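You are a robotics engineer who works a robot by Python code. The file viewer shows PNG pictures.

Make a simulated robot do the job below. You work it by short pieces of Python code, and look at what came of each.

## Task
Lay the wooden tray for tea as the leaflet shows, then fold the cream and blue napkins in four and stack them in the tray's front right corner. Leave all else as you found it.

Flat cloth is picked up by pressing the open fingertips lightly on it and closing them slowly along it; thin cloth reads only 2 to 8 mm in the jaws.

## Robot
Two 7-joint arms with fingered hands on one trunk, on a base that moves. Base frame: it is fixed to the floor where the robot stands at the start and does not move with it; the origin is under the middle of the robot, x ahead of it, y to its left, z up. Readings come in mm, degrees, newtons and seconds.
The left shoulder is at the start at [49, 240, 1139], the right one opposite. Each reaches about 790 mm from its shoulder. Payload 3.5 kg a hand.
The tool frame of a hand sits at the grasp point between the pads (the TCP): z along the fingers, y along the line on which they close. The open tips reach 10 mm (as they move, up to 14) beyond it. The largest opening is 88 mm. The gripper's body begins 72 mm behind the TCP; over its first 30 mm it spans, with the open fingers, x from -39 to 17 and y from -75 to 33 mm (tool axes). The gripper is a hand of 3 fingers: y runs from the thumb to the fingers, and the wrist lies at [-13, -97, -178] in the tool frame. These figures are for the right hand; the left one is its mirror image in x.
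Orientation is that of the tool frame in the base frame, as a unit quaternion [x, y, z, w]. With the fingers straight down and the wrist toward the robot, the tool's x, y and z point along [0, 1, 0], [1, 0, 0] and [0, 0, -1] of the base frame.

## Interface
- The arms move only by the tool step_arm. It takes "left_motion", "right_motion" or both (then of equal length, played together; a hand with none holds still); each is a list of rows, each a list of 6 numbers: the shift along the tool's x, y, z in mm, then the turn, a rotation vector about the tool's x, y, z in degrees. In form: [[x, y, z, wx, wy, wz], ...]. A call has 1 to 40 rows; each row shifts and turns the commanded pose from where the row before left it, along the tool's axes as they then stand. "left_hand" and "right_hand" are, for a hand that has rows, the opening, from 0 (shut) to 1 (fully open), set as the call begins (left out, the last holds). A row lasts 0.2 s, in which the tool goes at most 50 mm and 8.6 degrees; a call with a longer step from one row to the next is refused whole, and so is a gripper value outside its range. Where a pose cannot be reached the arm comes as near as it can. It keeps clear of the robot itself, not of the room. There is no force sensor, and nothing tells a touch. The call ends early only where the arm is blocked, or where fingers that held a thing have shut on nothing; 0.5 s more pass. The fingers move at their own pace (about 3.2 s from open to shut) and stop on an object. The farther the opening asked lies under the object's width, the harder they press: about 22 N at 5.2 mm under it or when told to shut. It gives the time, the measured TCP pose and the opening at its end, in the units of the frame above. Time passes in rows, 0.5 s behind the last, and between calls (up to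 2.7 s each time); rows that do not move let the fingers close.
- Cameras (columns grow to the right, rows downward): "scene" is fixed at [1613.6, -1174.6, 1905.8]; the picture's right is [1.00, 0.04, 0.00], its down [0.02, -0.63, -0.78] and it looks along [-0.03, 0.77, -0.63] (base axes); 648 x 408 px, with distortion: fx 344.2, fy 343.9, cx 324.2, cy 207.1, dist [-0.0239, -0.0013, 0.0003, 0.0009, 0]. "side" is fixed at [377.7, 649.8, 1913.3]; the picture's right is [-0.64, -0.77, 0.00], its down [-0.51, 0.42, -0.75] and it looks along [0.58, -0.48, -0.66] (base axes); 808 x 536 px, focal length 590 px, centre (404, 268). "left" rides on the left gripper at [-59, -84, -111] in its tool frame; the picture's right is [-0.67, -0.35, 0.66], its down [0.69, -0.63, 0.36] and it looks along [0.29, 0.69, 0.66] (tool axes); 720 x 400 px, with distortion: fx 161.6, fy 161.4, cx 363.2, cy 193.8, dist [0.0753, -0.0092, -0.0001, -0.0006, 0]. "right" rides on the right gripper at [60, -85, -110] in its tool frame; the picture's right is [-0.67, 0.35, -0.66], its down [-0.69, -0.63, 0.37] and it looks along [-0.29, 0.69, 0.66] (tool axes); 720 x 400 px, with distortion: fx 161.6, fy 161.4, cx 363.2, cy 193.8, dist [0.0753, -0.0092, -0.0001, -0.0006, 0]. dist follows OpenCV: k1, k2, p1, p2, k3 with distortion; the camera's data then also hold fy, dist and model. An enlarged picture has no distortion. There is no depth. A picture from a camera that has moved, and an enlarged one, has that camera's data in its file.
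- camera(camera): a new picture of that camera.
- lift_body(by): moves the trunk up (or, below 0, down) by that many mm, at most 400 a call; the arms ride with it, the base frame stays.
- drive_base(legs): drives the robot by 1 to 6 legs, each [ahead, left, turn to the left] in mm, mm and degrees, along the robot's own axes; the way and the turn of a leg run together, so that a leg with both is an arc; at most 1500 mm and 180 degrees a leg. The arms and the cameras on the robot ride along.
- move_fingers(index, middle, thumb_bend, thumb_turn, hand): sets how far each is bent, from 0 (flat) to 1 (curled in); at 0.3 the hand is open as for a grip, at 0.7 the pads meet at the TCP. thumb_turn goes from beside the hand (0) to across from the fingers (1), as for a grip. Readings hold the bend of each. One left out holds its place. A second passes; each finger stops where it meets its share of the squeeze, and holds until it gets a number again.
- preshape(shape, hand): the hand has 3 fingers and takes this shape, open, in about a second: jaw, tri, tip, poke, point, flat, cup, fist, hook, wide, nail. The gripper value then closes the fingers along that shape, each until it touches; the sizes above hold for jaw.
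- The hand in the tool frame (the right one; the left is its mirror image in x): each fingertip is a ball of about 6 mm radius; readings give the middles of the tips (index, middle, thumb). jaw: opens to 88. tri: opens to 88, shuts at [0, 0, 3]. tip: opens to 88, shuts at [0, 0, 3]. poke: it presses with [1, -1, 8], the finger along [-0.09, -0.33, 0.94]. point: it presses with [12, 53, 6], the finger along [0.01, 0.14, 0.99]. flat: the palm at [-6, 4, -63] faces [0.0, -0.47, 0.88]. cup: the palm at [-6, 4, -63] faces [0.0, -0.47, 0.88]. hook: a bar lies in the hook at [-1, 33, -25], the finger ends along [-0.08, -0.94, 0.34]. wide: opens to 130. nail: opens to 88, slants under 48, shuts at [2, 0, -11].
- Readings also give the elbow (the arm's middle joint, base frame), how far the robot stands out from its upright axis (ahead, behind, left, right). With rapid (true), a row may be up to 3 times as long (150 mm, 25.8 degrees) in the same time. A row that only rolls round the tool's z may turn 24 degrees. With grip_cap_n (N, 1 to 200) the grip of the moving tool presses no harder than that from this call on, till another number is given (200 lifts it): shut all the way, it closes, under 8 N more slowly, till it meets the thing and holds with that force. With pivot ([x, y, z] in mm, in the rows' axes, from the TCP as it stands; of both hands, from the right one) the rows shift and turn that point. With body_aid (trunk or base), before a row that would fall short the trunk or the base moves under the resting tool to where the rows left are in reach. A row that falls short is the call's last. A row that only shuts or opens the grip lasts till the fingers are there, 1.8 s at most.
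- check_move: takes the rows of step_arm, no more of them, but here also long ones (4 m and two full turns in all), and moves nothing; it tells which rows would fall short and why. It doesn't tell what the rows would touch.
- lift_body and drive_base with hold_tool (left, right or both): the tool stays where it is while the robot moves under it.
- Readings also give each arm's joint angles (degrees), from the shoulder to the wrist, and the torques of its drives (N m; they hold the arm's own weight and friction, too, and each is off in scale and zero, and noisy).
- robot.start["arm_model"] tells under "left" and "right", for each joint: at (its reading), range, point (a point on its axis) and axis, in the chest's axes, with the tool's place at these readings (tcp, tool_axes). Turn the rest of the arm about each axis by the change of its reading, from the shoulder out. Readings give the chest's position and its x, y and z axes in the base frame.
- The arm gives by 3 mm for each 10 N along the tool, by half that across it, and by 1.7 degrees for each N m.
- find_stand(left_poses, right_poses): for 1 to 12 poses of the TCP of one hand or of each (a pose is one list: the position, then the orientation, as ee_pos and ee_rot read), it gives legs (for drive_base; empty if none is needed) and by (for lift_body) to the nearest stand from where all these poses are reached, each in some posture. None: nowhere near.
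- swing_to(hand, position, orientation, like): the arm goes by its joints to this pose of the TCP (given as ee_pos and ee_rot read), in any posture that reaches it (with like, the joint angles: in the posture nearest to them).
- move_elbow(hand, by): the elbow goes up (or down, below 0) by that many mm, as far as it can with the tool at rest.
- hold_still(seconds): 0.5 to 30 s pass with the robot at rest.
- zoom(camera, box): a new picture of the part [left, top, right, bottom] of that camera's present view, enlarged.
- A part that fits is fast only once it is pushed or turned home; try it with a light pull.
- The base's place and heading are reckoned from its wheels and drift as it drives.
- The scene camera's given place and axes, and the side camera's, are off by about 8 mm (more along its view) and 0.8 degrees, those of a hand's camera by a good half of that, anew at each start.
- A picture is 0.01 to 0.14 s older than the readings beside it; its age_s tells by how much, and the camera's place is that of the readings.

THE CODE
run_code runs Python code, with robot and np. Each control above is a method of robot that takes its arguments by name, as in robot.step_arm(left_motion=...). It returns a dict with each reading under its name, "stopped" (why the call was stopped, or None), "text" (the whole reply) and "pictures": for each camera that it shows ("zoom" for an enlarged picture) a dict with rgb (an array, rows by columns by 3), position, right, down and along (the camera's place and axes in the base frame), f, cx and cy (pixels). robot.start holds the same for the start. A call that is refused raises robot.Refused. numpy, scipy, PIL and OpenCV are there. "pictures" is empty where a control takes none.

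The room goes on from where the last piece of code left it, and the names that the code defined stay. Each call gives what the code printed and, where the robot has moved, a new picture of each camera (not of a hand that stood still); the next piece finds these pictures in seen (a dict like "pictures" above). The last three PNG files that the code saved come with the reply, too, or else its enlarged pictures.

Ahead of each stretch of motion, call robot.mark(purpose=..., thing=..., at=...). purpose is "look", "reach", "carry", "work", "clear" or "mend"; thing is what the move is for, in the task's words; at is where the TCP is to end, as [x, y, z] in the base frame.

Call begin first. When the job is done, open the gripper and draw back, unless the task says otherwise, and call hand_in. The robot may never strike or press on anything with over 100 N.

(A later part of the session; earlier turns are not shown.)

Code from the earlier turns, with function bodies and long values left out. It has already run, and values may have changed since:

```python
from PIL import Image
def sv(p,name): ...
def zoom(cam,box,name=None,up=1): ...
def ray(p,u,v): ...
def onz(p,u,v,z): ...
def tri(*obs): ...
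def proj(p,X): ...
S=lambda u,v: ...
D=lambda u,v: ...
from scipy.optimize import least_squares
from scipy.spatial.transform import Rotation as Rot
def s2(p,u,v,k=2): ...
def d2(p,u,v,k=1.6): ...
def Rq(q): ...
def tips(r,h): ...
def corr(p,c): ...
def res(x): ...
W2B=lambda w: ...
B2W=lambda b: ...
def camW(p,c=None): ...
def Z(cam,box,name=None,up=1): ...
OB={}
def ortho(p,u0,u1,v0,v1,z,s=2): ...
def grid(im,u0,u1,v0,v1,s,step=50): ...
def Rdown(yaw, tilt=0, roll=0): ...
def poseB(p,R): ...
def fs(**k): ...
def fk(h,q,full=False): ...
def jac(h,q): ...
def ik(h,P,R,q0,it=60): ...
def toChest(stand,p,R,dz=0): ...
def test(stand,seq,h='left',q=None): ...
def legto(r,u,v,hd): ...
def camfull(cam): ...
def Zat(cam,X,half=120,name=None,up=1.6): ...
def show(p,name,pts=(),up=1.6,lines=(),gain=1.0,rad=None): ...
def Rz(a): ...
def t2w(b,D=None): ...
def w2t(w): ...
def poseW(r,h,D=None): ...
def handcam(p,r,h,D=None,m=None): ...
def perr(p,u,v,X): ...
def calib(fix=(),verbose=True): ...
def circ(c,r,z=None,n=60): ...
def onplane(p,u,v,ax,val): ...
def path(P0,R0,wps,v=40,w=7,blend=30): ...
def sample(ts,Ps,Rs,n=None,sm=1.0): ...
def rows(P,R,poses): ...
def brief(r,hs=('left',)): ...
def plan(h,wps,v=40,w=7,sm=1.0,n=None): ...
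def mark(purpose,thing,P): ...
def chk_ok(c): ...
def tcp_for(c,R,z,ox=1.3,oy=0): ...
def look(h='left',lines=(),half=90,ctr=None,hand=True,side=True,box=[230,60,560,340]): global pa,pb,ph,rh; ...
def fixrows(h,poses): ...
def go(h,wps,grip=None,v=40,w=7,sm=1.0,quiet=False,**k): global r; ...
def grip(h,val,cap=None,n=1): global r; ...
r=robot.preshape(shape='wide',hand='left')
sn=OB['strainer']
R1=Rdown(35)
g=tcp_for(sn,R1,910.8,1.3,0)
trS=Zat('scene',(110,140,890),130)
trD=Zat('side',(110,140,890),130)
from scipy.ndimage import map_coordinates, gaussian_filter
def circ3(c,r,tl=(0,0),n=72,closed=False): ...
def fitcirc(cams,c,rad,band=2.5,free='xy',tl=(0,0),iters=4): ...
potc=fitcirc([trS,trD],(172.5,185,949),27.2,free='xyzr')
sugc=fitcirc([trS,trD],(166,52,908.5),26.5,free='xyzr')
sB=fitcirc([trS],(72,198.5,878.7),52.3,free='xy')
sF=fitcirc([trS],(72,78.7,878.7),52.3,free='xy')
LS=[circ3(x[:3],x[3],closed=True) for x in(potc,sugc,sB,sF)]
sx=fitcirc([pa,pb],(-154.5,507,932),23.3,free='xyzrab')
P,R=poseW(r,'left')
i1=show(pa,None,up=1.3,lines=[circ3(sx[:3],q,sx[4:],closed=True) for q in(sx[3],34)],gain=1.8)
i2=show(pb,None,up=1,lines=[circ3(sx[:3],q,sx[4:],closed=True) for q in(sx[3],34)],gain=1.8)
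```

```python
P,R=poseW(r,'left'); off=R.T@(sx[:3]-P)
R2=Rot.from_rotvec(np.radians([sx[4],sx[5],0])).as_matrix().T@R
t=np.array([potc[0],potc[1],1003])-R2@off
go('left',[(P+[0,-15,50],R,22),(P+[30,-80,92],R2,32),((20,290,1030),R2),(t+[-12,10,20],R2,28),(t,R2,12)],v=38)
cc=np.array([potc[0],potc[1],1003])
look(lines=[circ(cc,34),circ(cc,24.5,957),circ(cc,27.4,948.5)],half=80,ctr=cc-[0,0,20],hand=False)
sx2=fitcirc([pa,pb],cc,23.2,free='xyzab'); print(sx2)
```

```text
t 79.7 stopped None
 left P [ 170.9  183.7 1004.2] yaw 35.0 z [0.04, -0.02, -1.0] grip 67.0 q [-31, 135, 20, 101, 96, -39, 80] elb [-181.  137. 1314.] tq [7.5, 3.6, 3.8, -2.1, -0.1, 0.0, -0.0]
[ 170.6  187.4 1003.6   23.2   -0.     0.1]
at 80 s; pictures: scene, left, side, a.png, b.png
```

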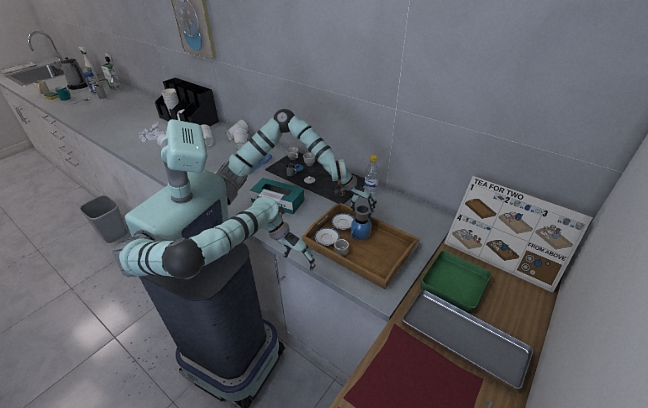

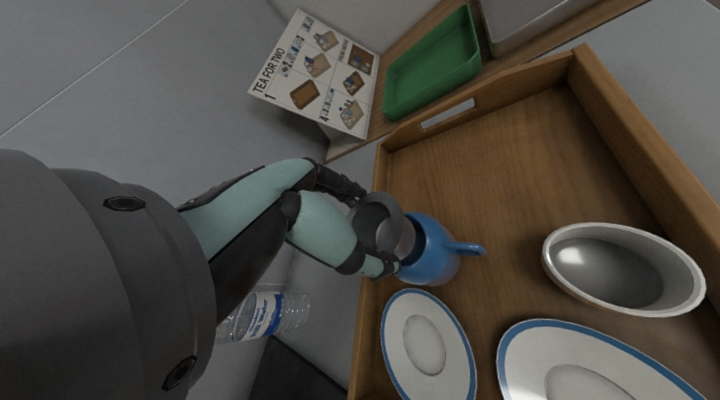

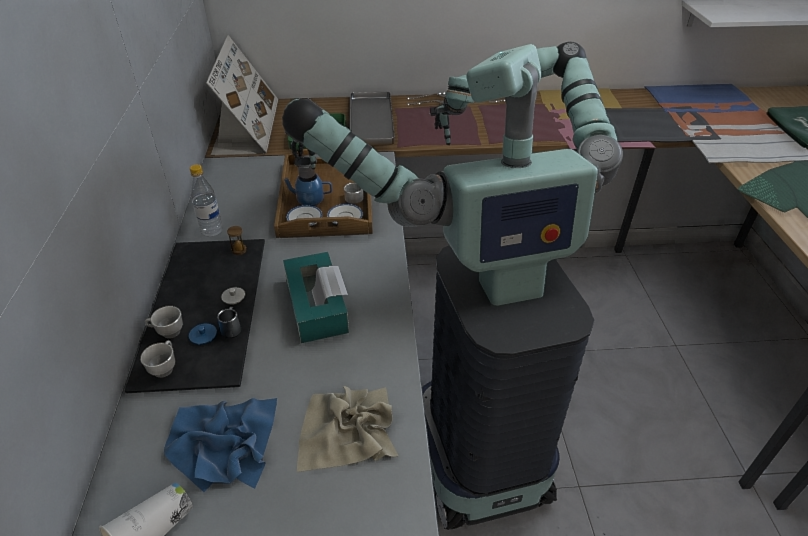

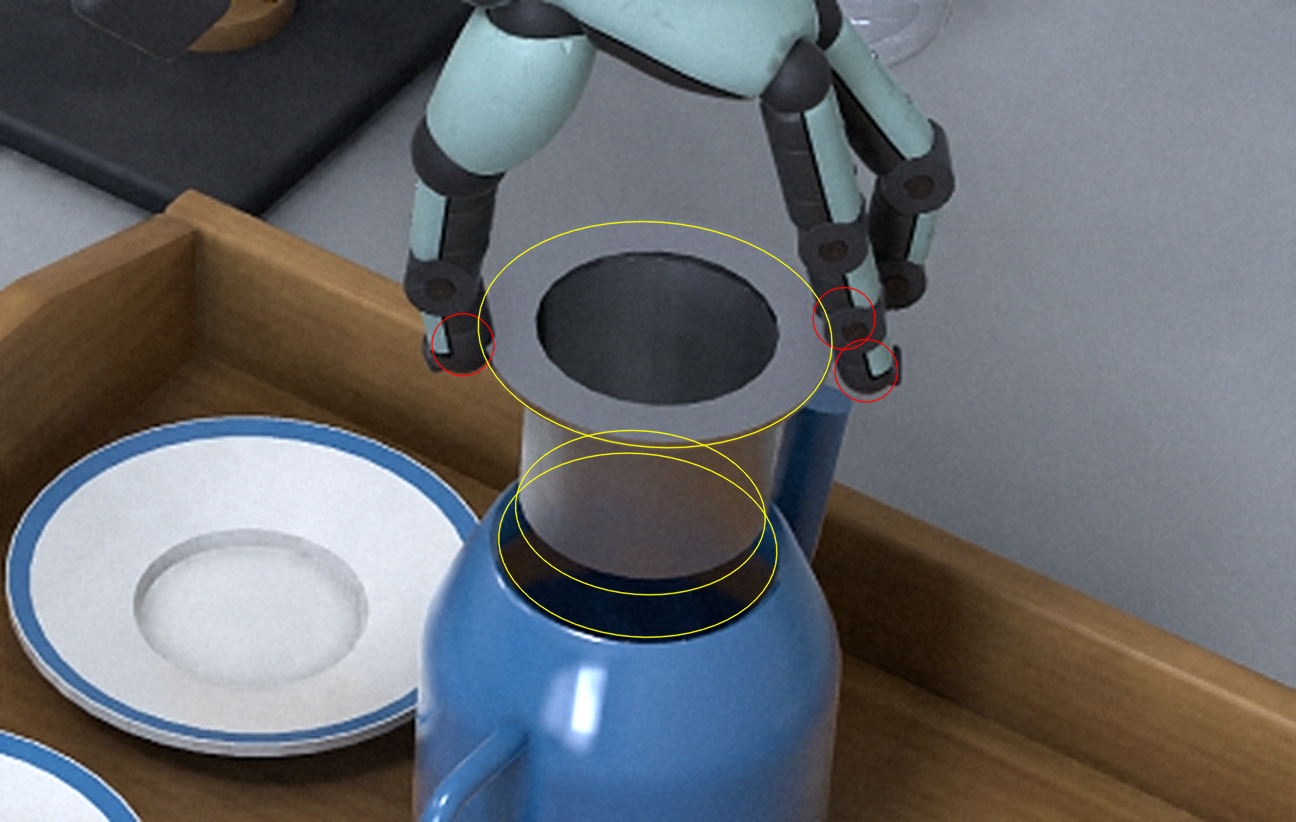

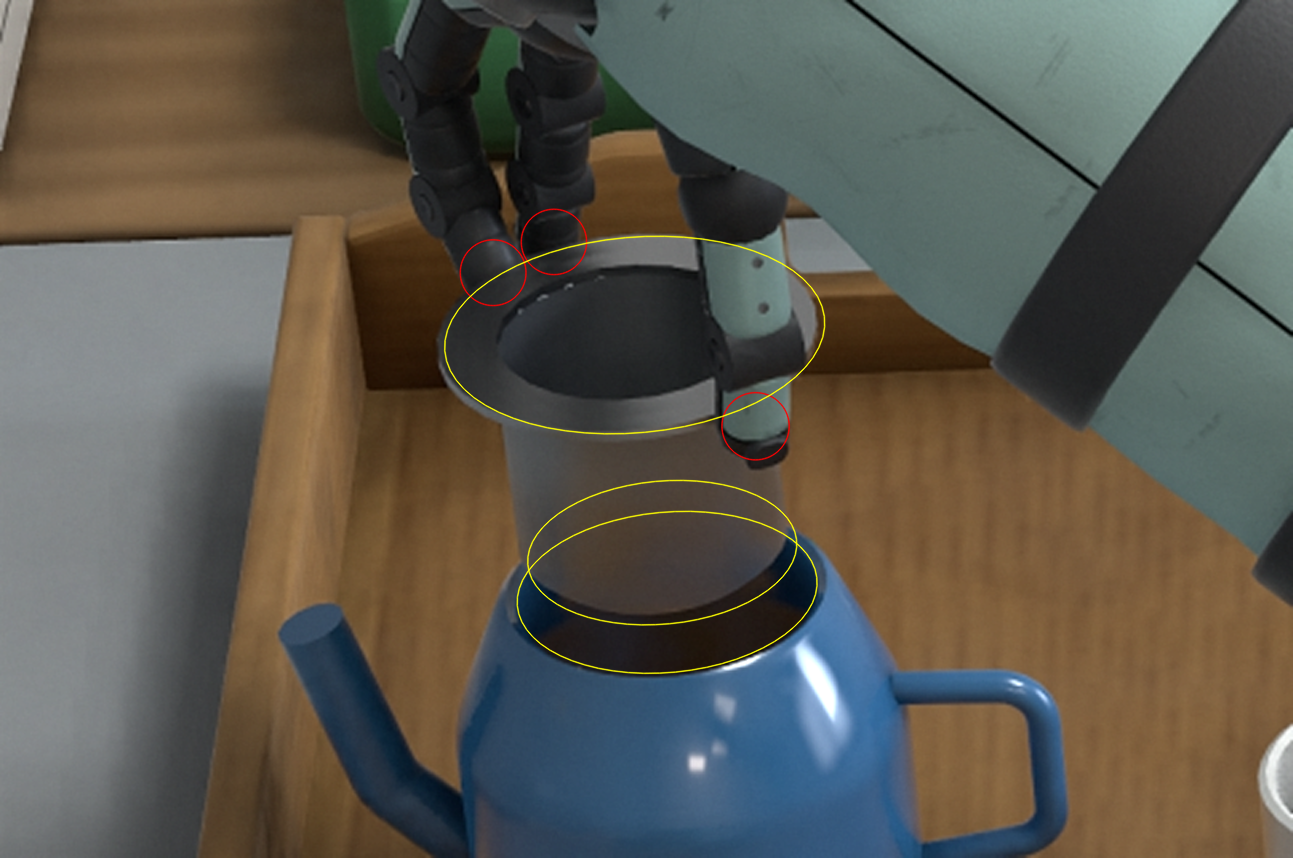

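```python
P,R=poseW(r,'left'); t=P+[0.2,-1.1,-52.3]
go('left',[(P+[0.2,-1.1,-7],R,6),(t+[0,0,8],R,11),(t,R,5)])
mark('clear','strainer',t+[0,0,50])
grip('left',0.66)
cc=np.array([potc[0],potc[1],951])
look(lines=[circ(cc,34)],half=80,ctr=cc,hand=False)
print(fitcirc([pa,pb],cc,23.2,free='xyzab'))
```

```text
t 81.9 stopped None
 left P [171.5 182.6 951.7] yaw 35.0 z [0.04, -0.02, -1.0] grip 67.0 q [-43, 137, 25, 100, 82, -34, 91] elb [-160.  141. 1296.] tq [7.6, 2.7, 3.4, -1.8, -0.1, -0.1, 0.0]
t 83.5 stopped None
 left P [171.5 182.7 952. ] yaw 35.0 z [0.04, -0.02, -1.0] grip 82.8 q [-43, 137, 25, 100, 82, -34, 91] elb [-160.  141. 1296.] tq [7.3, 2.7, 3.5, -1.9, -0.1, -0.1, 0.0]
 tips [[-5.1, 49.3, 1.6], [9.7, 48.4, 3.1], [0.4, -49.0, 2.1]] [0.31, 0.31, 0.34, 0.97]
[171.5 186.6 949.6  23.2   0.3  -0.1]
at 84 s; pictures: scene, left, side, a.png, b.png
```

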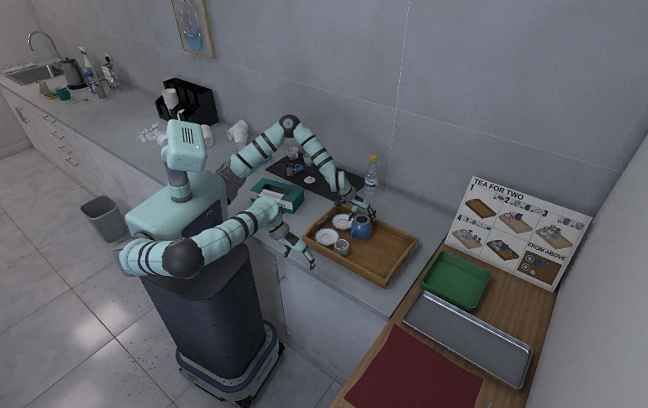

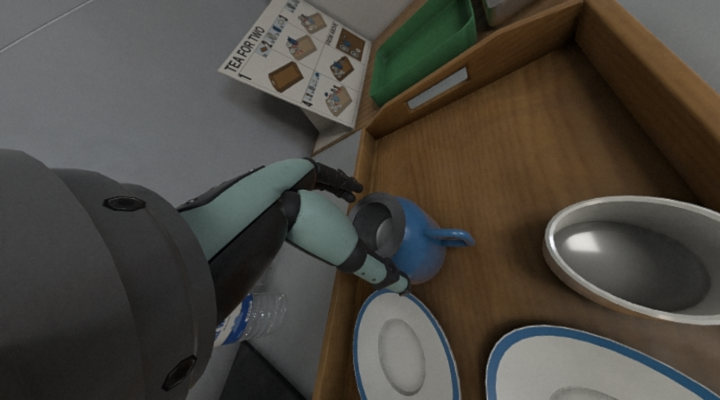

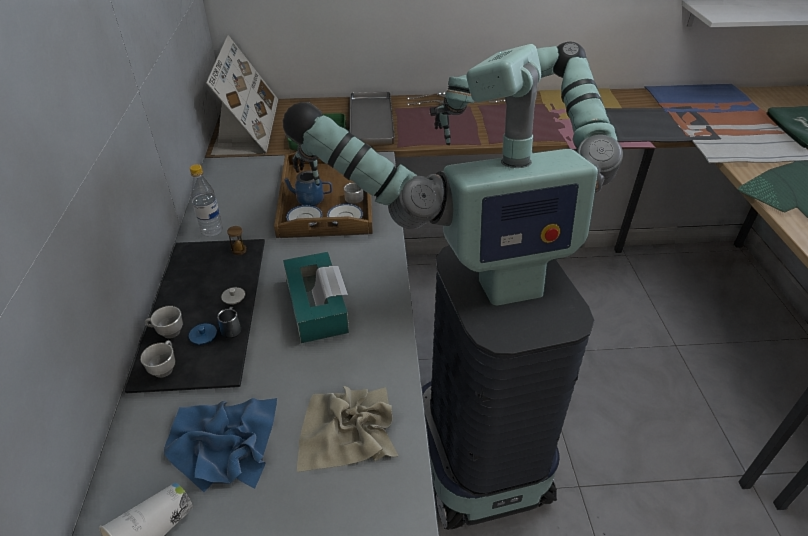

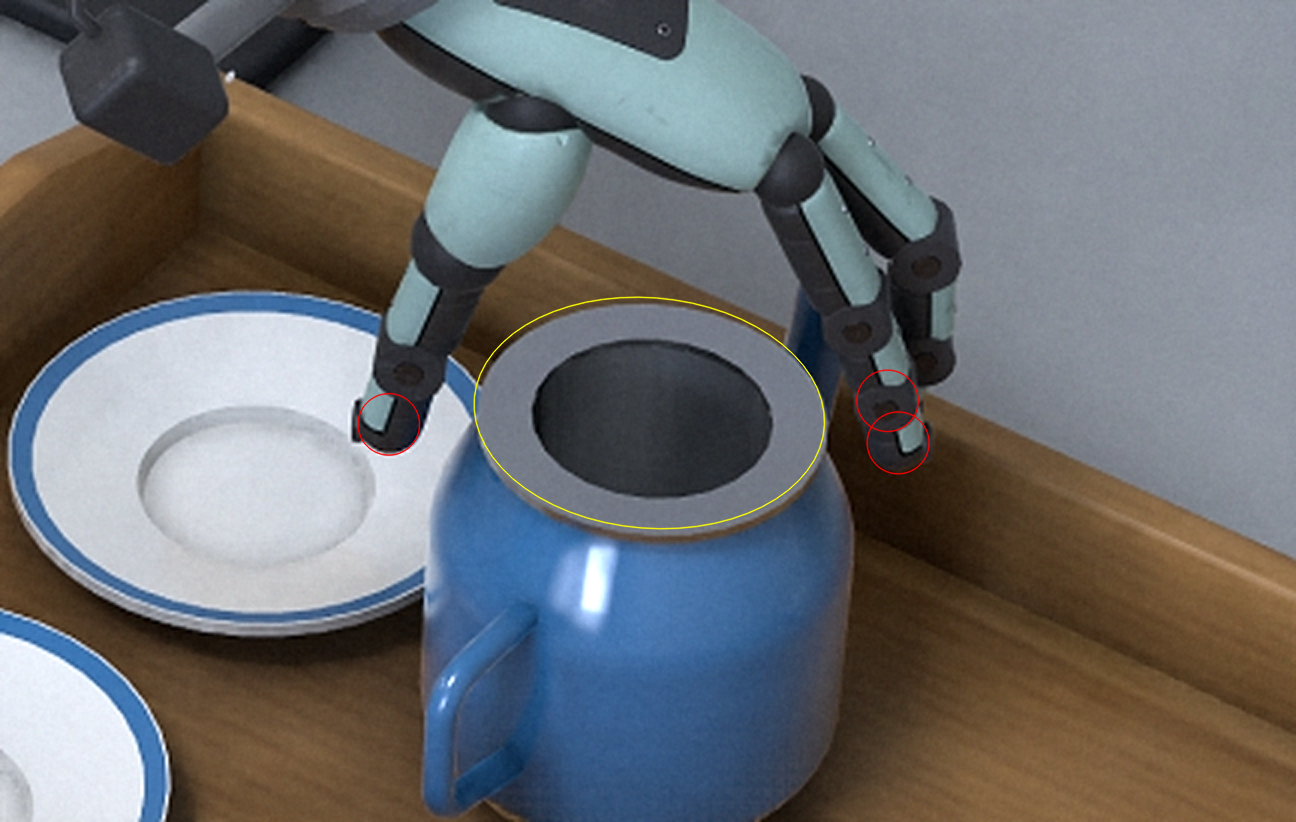

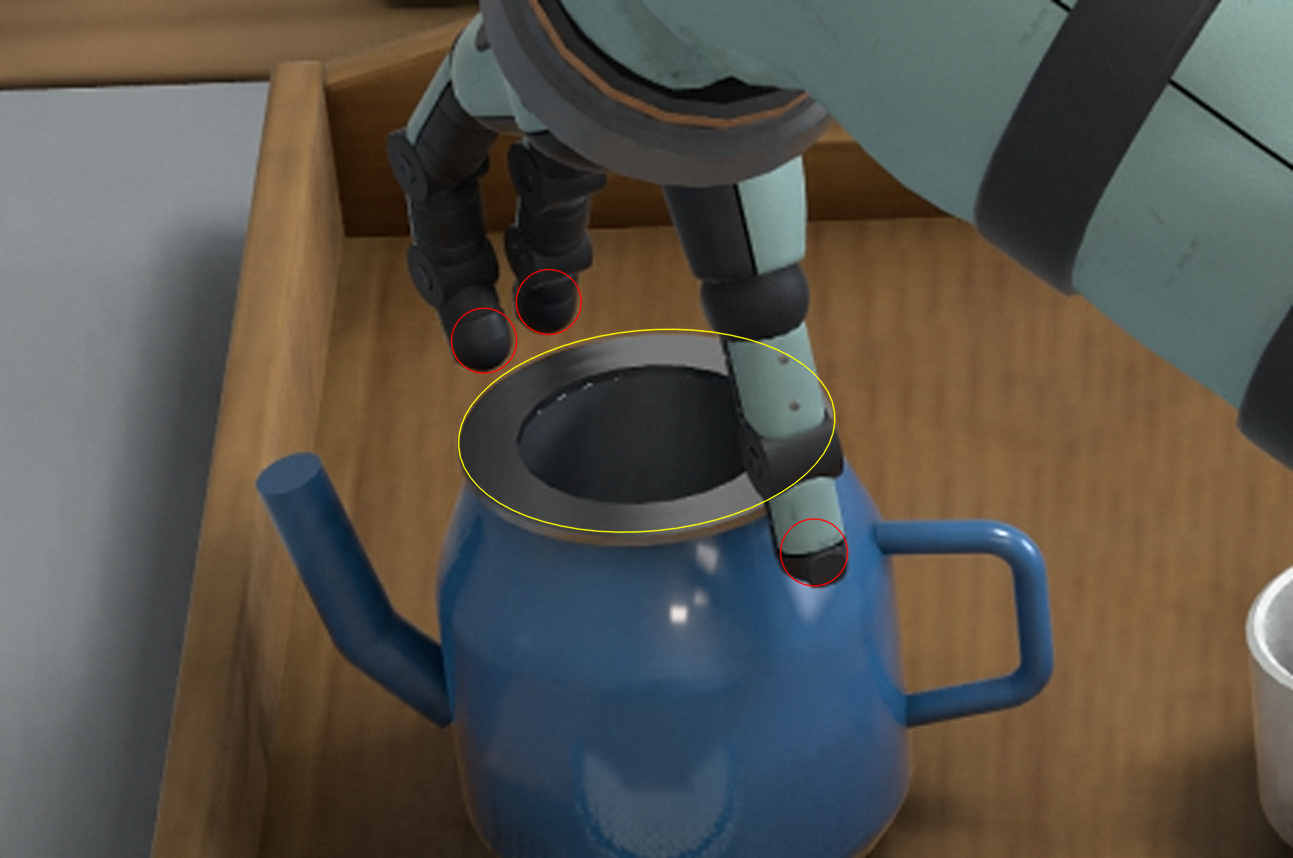

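```python
P,R=poseW(r,'left')
cb=OB['cupB']; R1=Rdown(40); g=tcp_for(cb,R1,907,1.3,1.5)
mark('reach','cup',g)
go('left',[(P+[0,0,25],R,18),(P+[-30,20,60],R,35),((-200,410,1010),R1),(g+[8,-10,70],R1,38),(g+[0,0,28],R1,20),(g,R1,11)],grip=0.68,v=46)
print(r['left_fingertips'])
look(lines=[circ(cb,34)],half=70,hand=False)
```

```text
t 88.6 stopped None
 left P [-361.4  491.5  907.3] yaw 39.9 z [0.0, 0.0, -1.0] grip 88.3 q [-27, 61, 79, 44, 102, -93, -25] elb [-412.  152. 1055.] tq [-4.3, 10.4, 2.6, 3.2, 0.3, 0.1, 0.0]
[[-5.1, 49.3, 1.6], [9.9, 50.4, 3.2], [-0.5, -51.5, 0.8]]
at 89 s; pictures: scene, left, side, a.png, b.png
```

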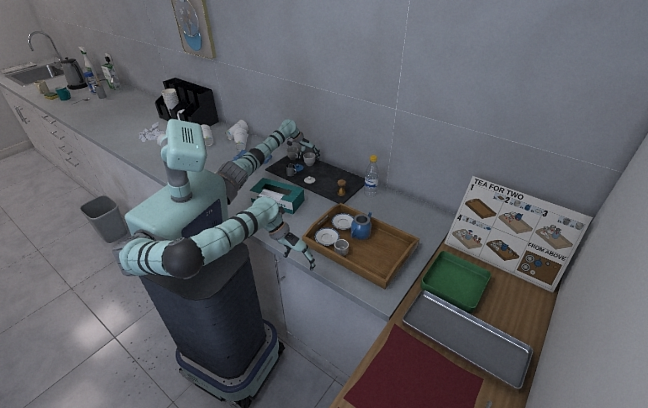

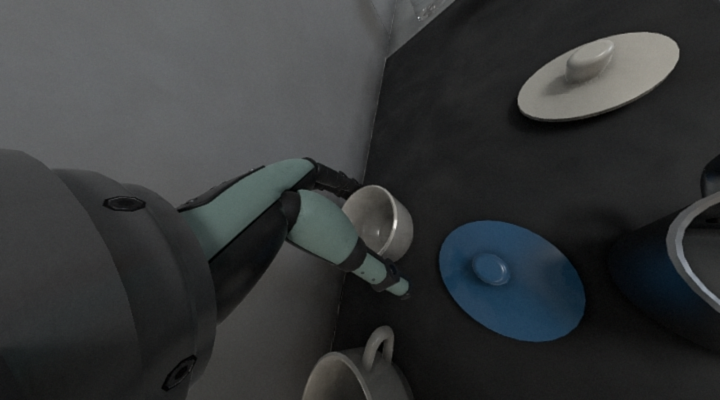

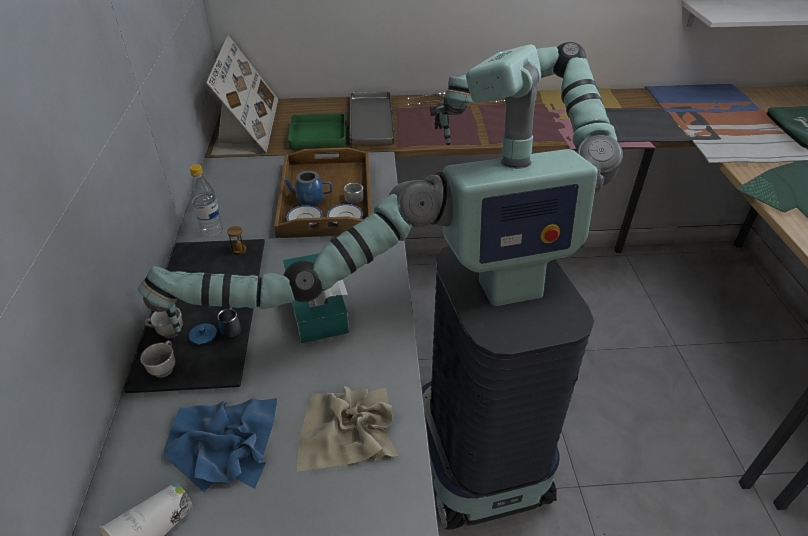

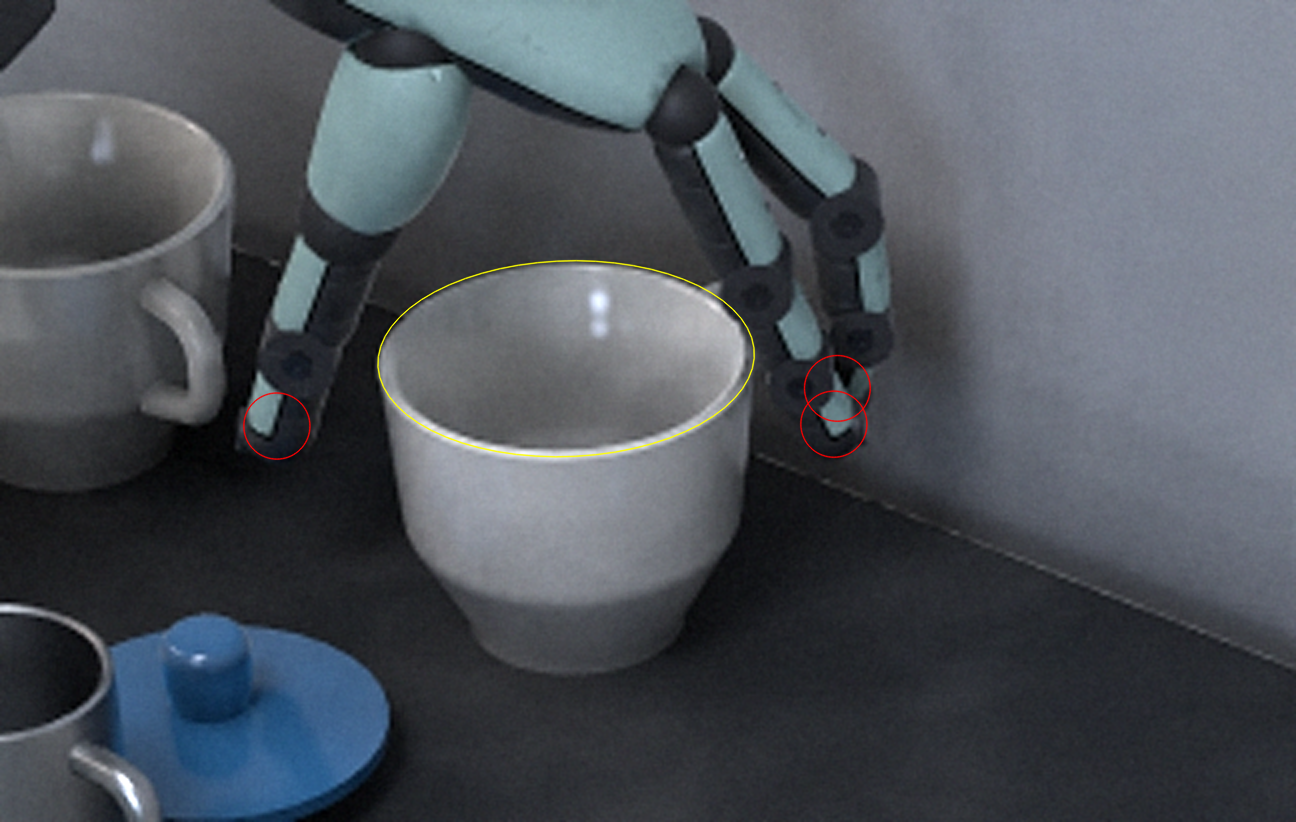

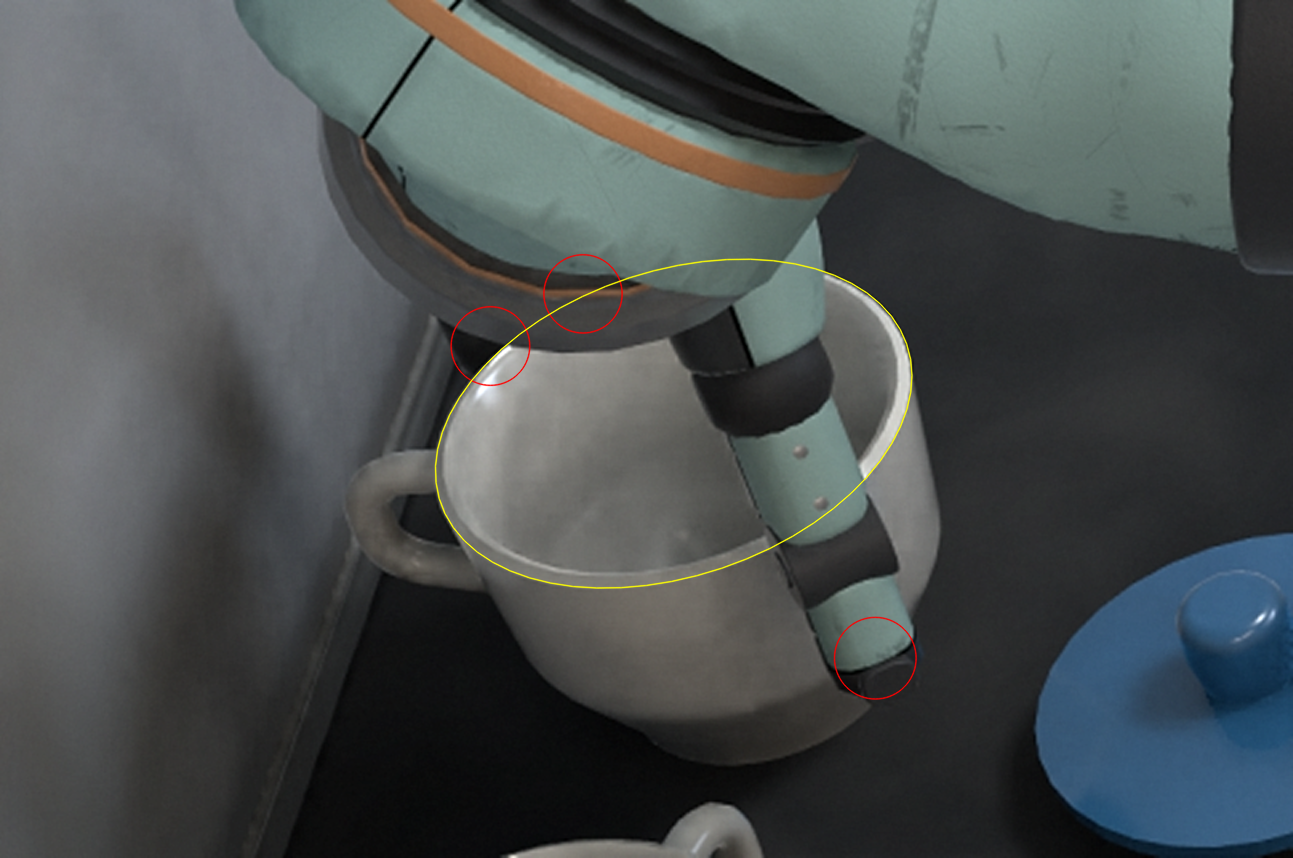

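```python
grip('left',0,cap=8)
P,R=poseW(r,'left'); z0=P[2]
look(lines=[circ(cb,34)],half=70,hand=False); cx=fitcirc([pa,pb],cb,33.8,band=4,free='xy'); off=R.T@(cx[:3]-P); print(cx,off)
assert 58<r['left_grip_width']<72
R2=Rdown(40); t=np.array([sB[0],sB[1],918+2.5])-R2@off
mark('carry','cup',t)
go('left',[(P+[0,-3,30],R,13),(P+[15,-35,90],R,30),((-120,330,1005),R2),(t+[-20,12,85],R2),(t+[0,0,55],R2,25),(t+[0,0,18],R2,14)],v=40)
cc=np.array([sB[0],sB[1],938.5])
look(lines=[circ(cc,34),circ(cc,21,cc[2]-54.5)],half=80,ctr=cc-[0,0,20],hand=True)
```

```text
t 91.0 stopped None
 left P [-361.7  491.3  907.8] yaw 39.9 z [0.0, 0.0, -1.0] grip 74.1 q [-27, 61, 79, 44, 102, -93, -25] elb [-411.  153. 1055.] tq [-4.2, 10.3, 2.4, 2.7, 0.2, 0.1, 0.0]
 tips [[-4.3, 38.6, 5.1], [10.8, 32.2, 3.5], [0.2, -44.3, 3.2]] [0.37, 0.46, 0.32, 0.98]
[-362.5  490.9  918.    33.8    0.     0. ] [  0.2  -0.9 -10.2]
Traceback (most recent call last):
  File "code41", line 4, in <module>
    assert 58<r['left_grip_width']<72
           ^^^^^^^^^^^^^^^^^^^^^^^^^^
AssertionError
at 91 s; pictures: scene, left, side, a.png, b.png
```

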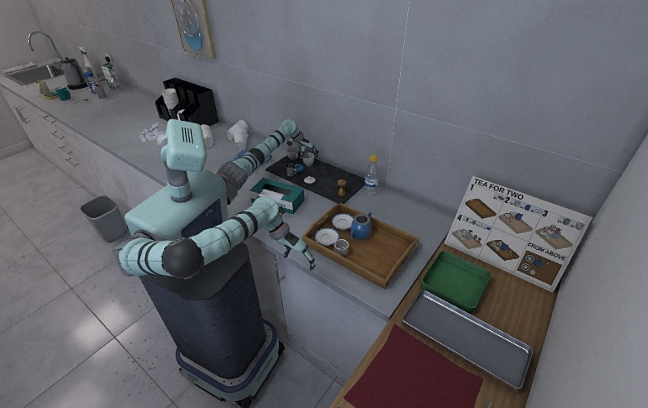

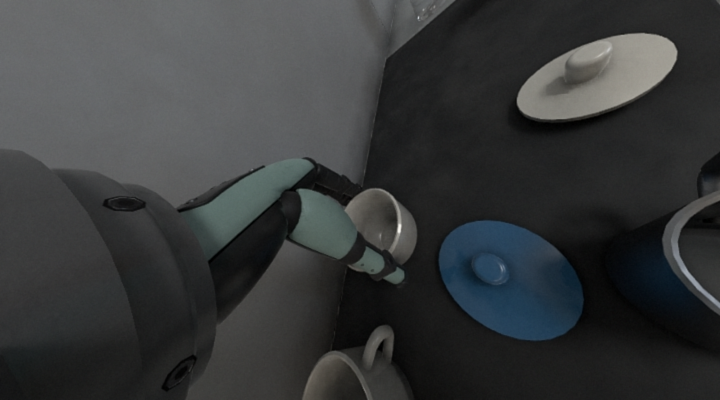

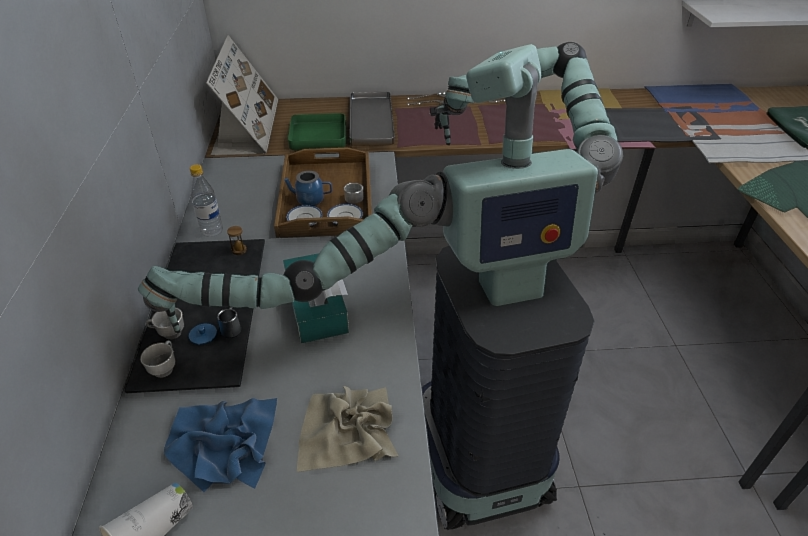

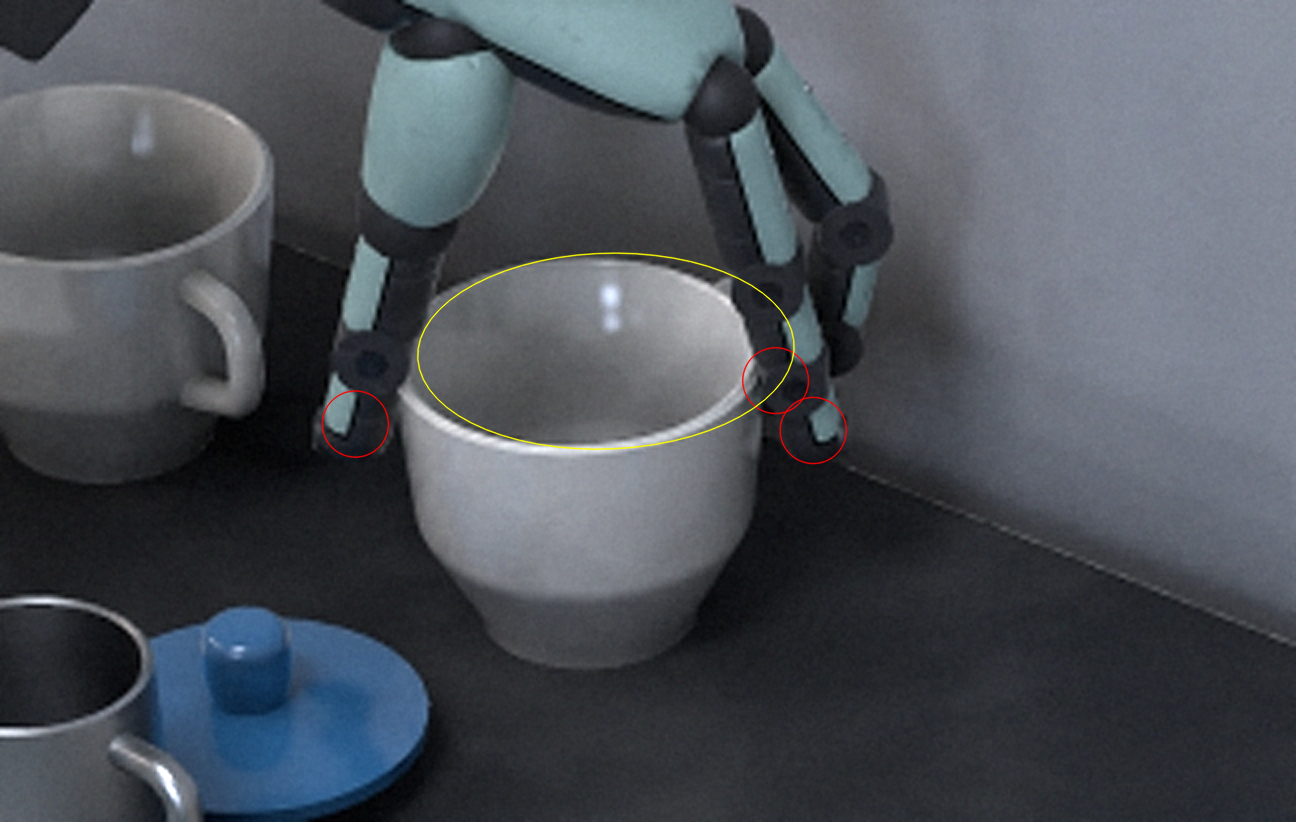

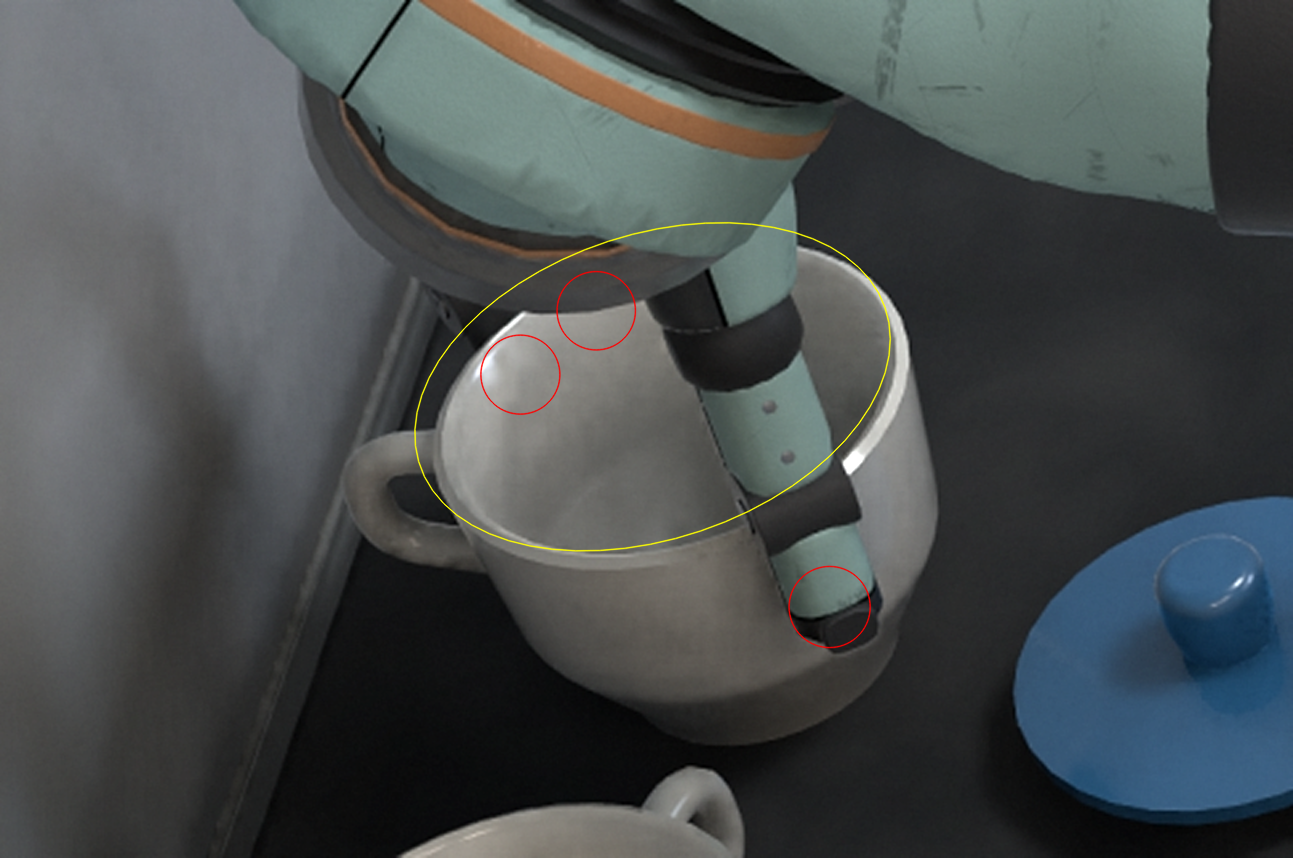

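```python
P,R=poseW(r,'left')
mark('carry','cup',(sB[0],sB[1],910))
go('left',[(P+[0,0,14],R,6)]); print(r['left_fingertips'])
c0=cb+[-3,-3,14]
look(lines=[circ(c0,34)],half=70,hand=False); cx=fitcirc([pa,pb],c0,33.8,band=3,free='xyzab'); print(cx)
def ov(LS,name='c.png',gain=1.6):
    i1=show(pa,None,up=1.3,lines=LS,gain=gain); i2=show(pb,None,up=1,lines=LS,gain=gain)
    Image.fromarray(np.hstack([i1[:530],i2[:530]])).save(name)
def below(x,d): return x[:3]-Rot.from_rotvec(np.radians([x[4],x[5],0])).as_matrix()[:,2]*d
ov([circ3(cx[:3],33.8,cx[4:],closed=True),circ3(below(cx,54.5),20.5,cx[4:],closed=True)])
```

```text
t 92.2 stopped None
 left P [-362.4  491.5  921. ] yaw 40.1 z [0.0, 0.0, -1.0] grip 72.8 q [-28, 62, 80, 45, 103, -94, -24] elb [-414.  153. 1061.] tq [-4.4, 11.0, 3.0, 3.3, 0.3, 0.2, 0.1]
[[-4.3, 38.6, 5.1], [10.2, 32.6, 4.0], [-0.1, -42.8, 2.9]]
[-363.2  489.   932.    33.8   -1.8    0.4]
at 92 s; pictures: scene, left, side, a.png, b.png, c.png
```

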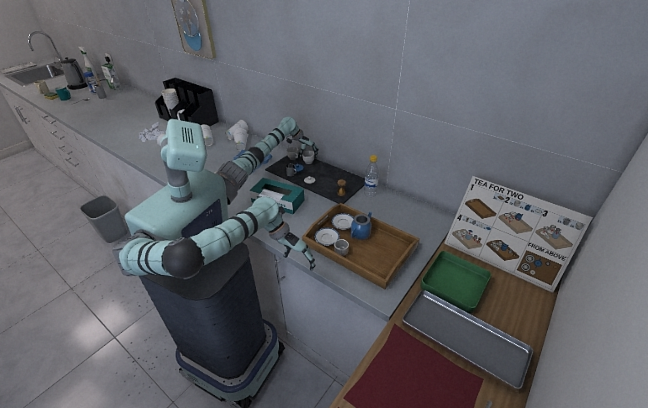

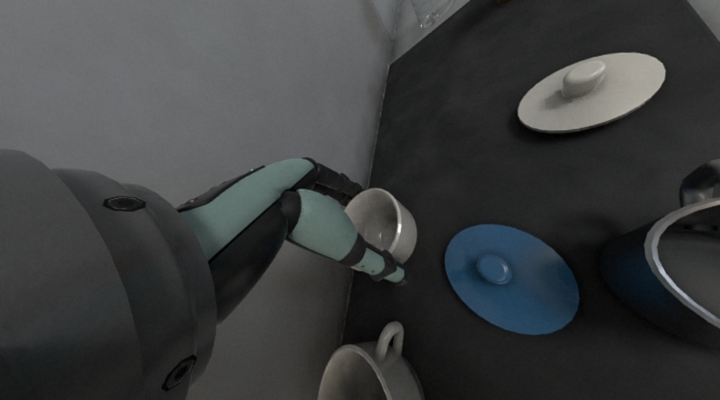

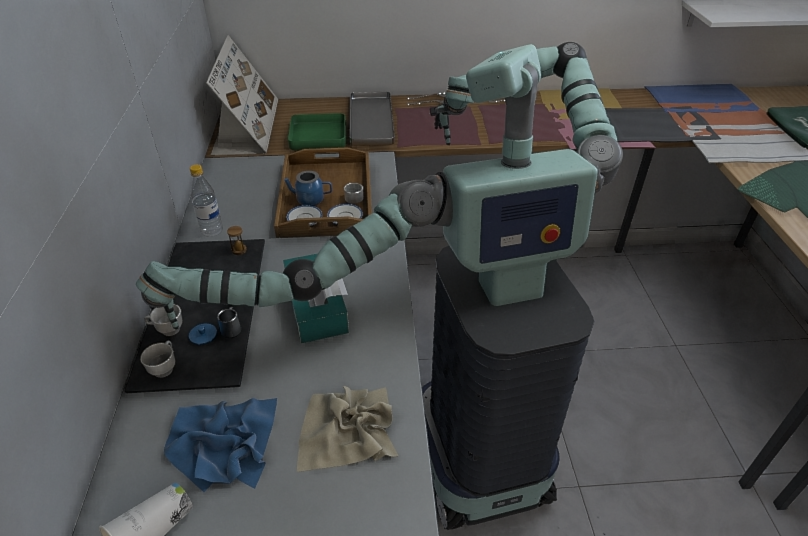

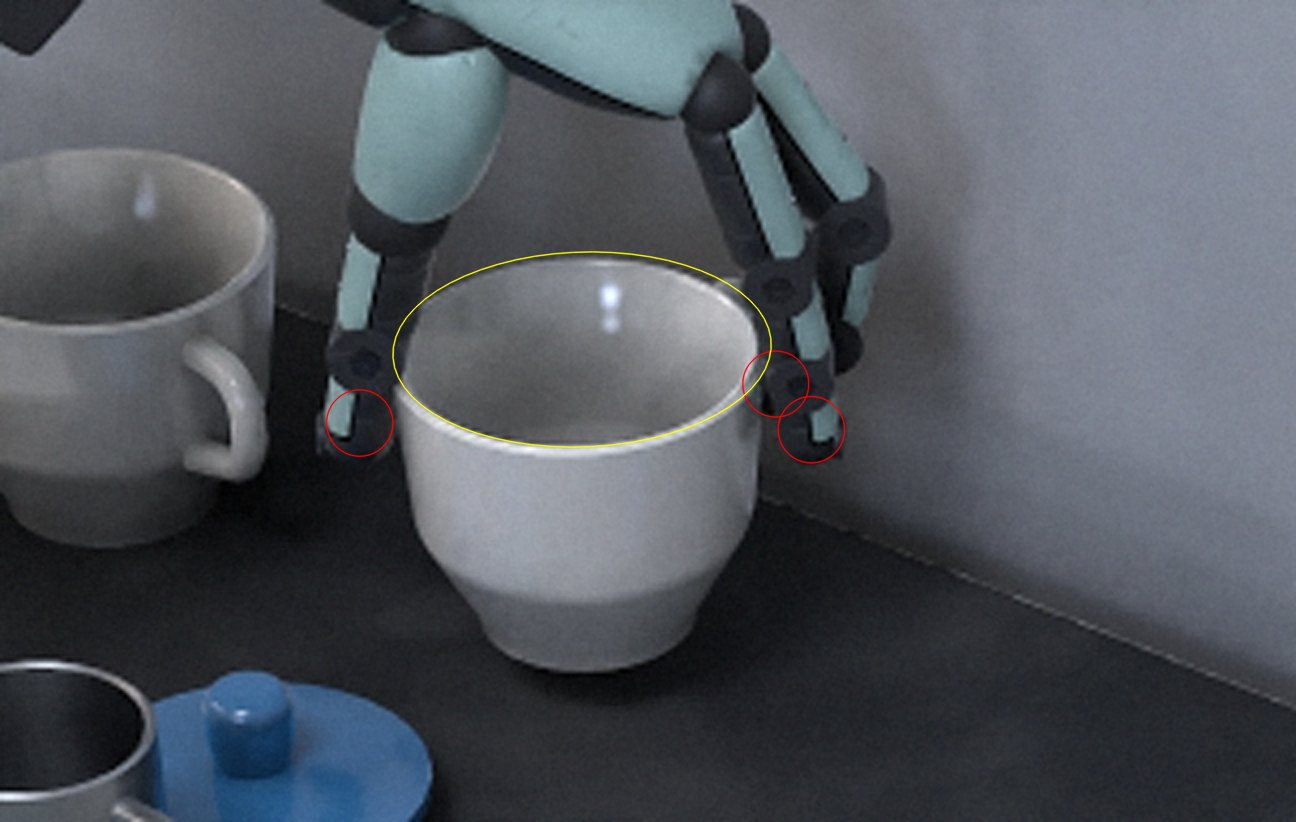

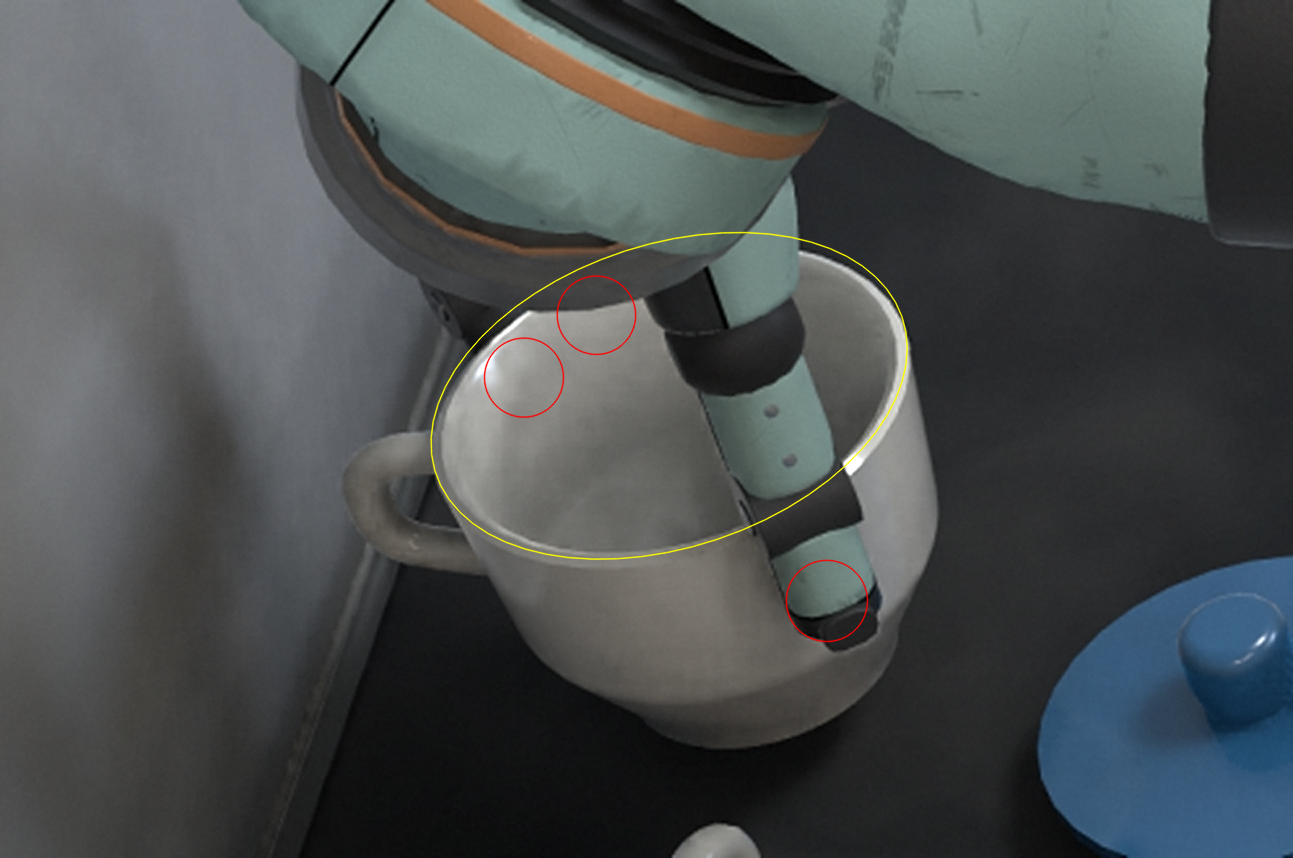

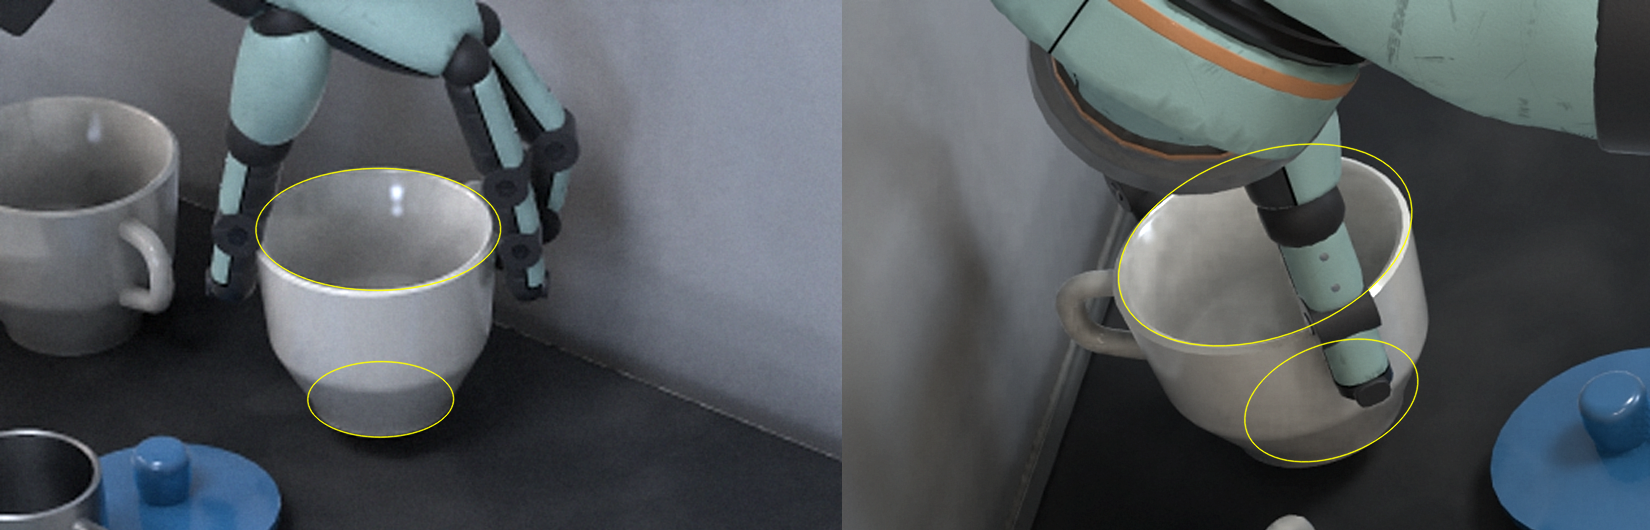

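```python
P,R=poseW(r,'left'); R2=Rdown(40)
t=np.array([sB[0]+2.6,sB[1]+2.2,910.3])
go('left',[(P+[0,-3,20],R,15),(P+[15,-35,78],R,30),((-120,330,1005),R2),(t+[-20,12,88],R2),(t+[0,0,55],R2,25),(t+[0,0,12],R2,14)],v=38)
cc=np.array([sB[0],sB[1],932.5])
look(lines=[circ(cc,33.8),circ(cc,20.5,cc[2]-54.5),circ(cc,24,869.3)],half=70,ctr=cc-[0,0,25],hand=True)
```

```text
t 97.6 stopped None
 left P [ 73.7 200.5 921.6] yaw 40.1 z [-0.0, -0.0, -1.0] grip 71.9 q [-24, 116, 8, 118, 70, -51, 100] elb [-251.  183. 1255.] tq [5.1, 6.0, 4.5, -0.8, -0.2, -0.1, -0.0]
at 98 s; pictures: scene, left, side, a.png, b.png, c.png
```

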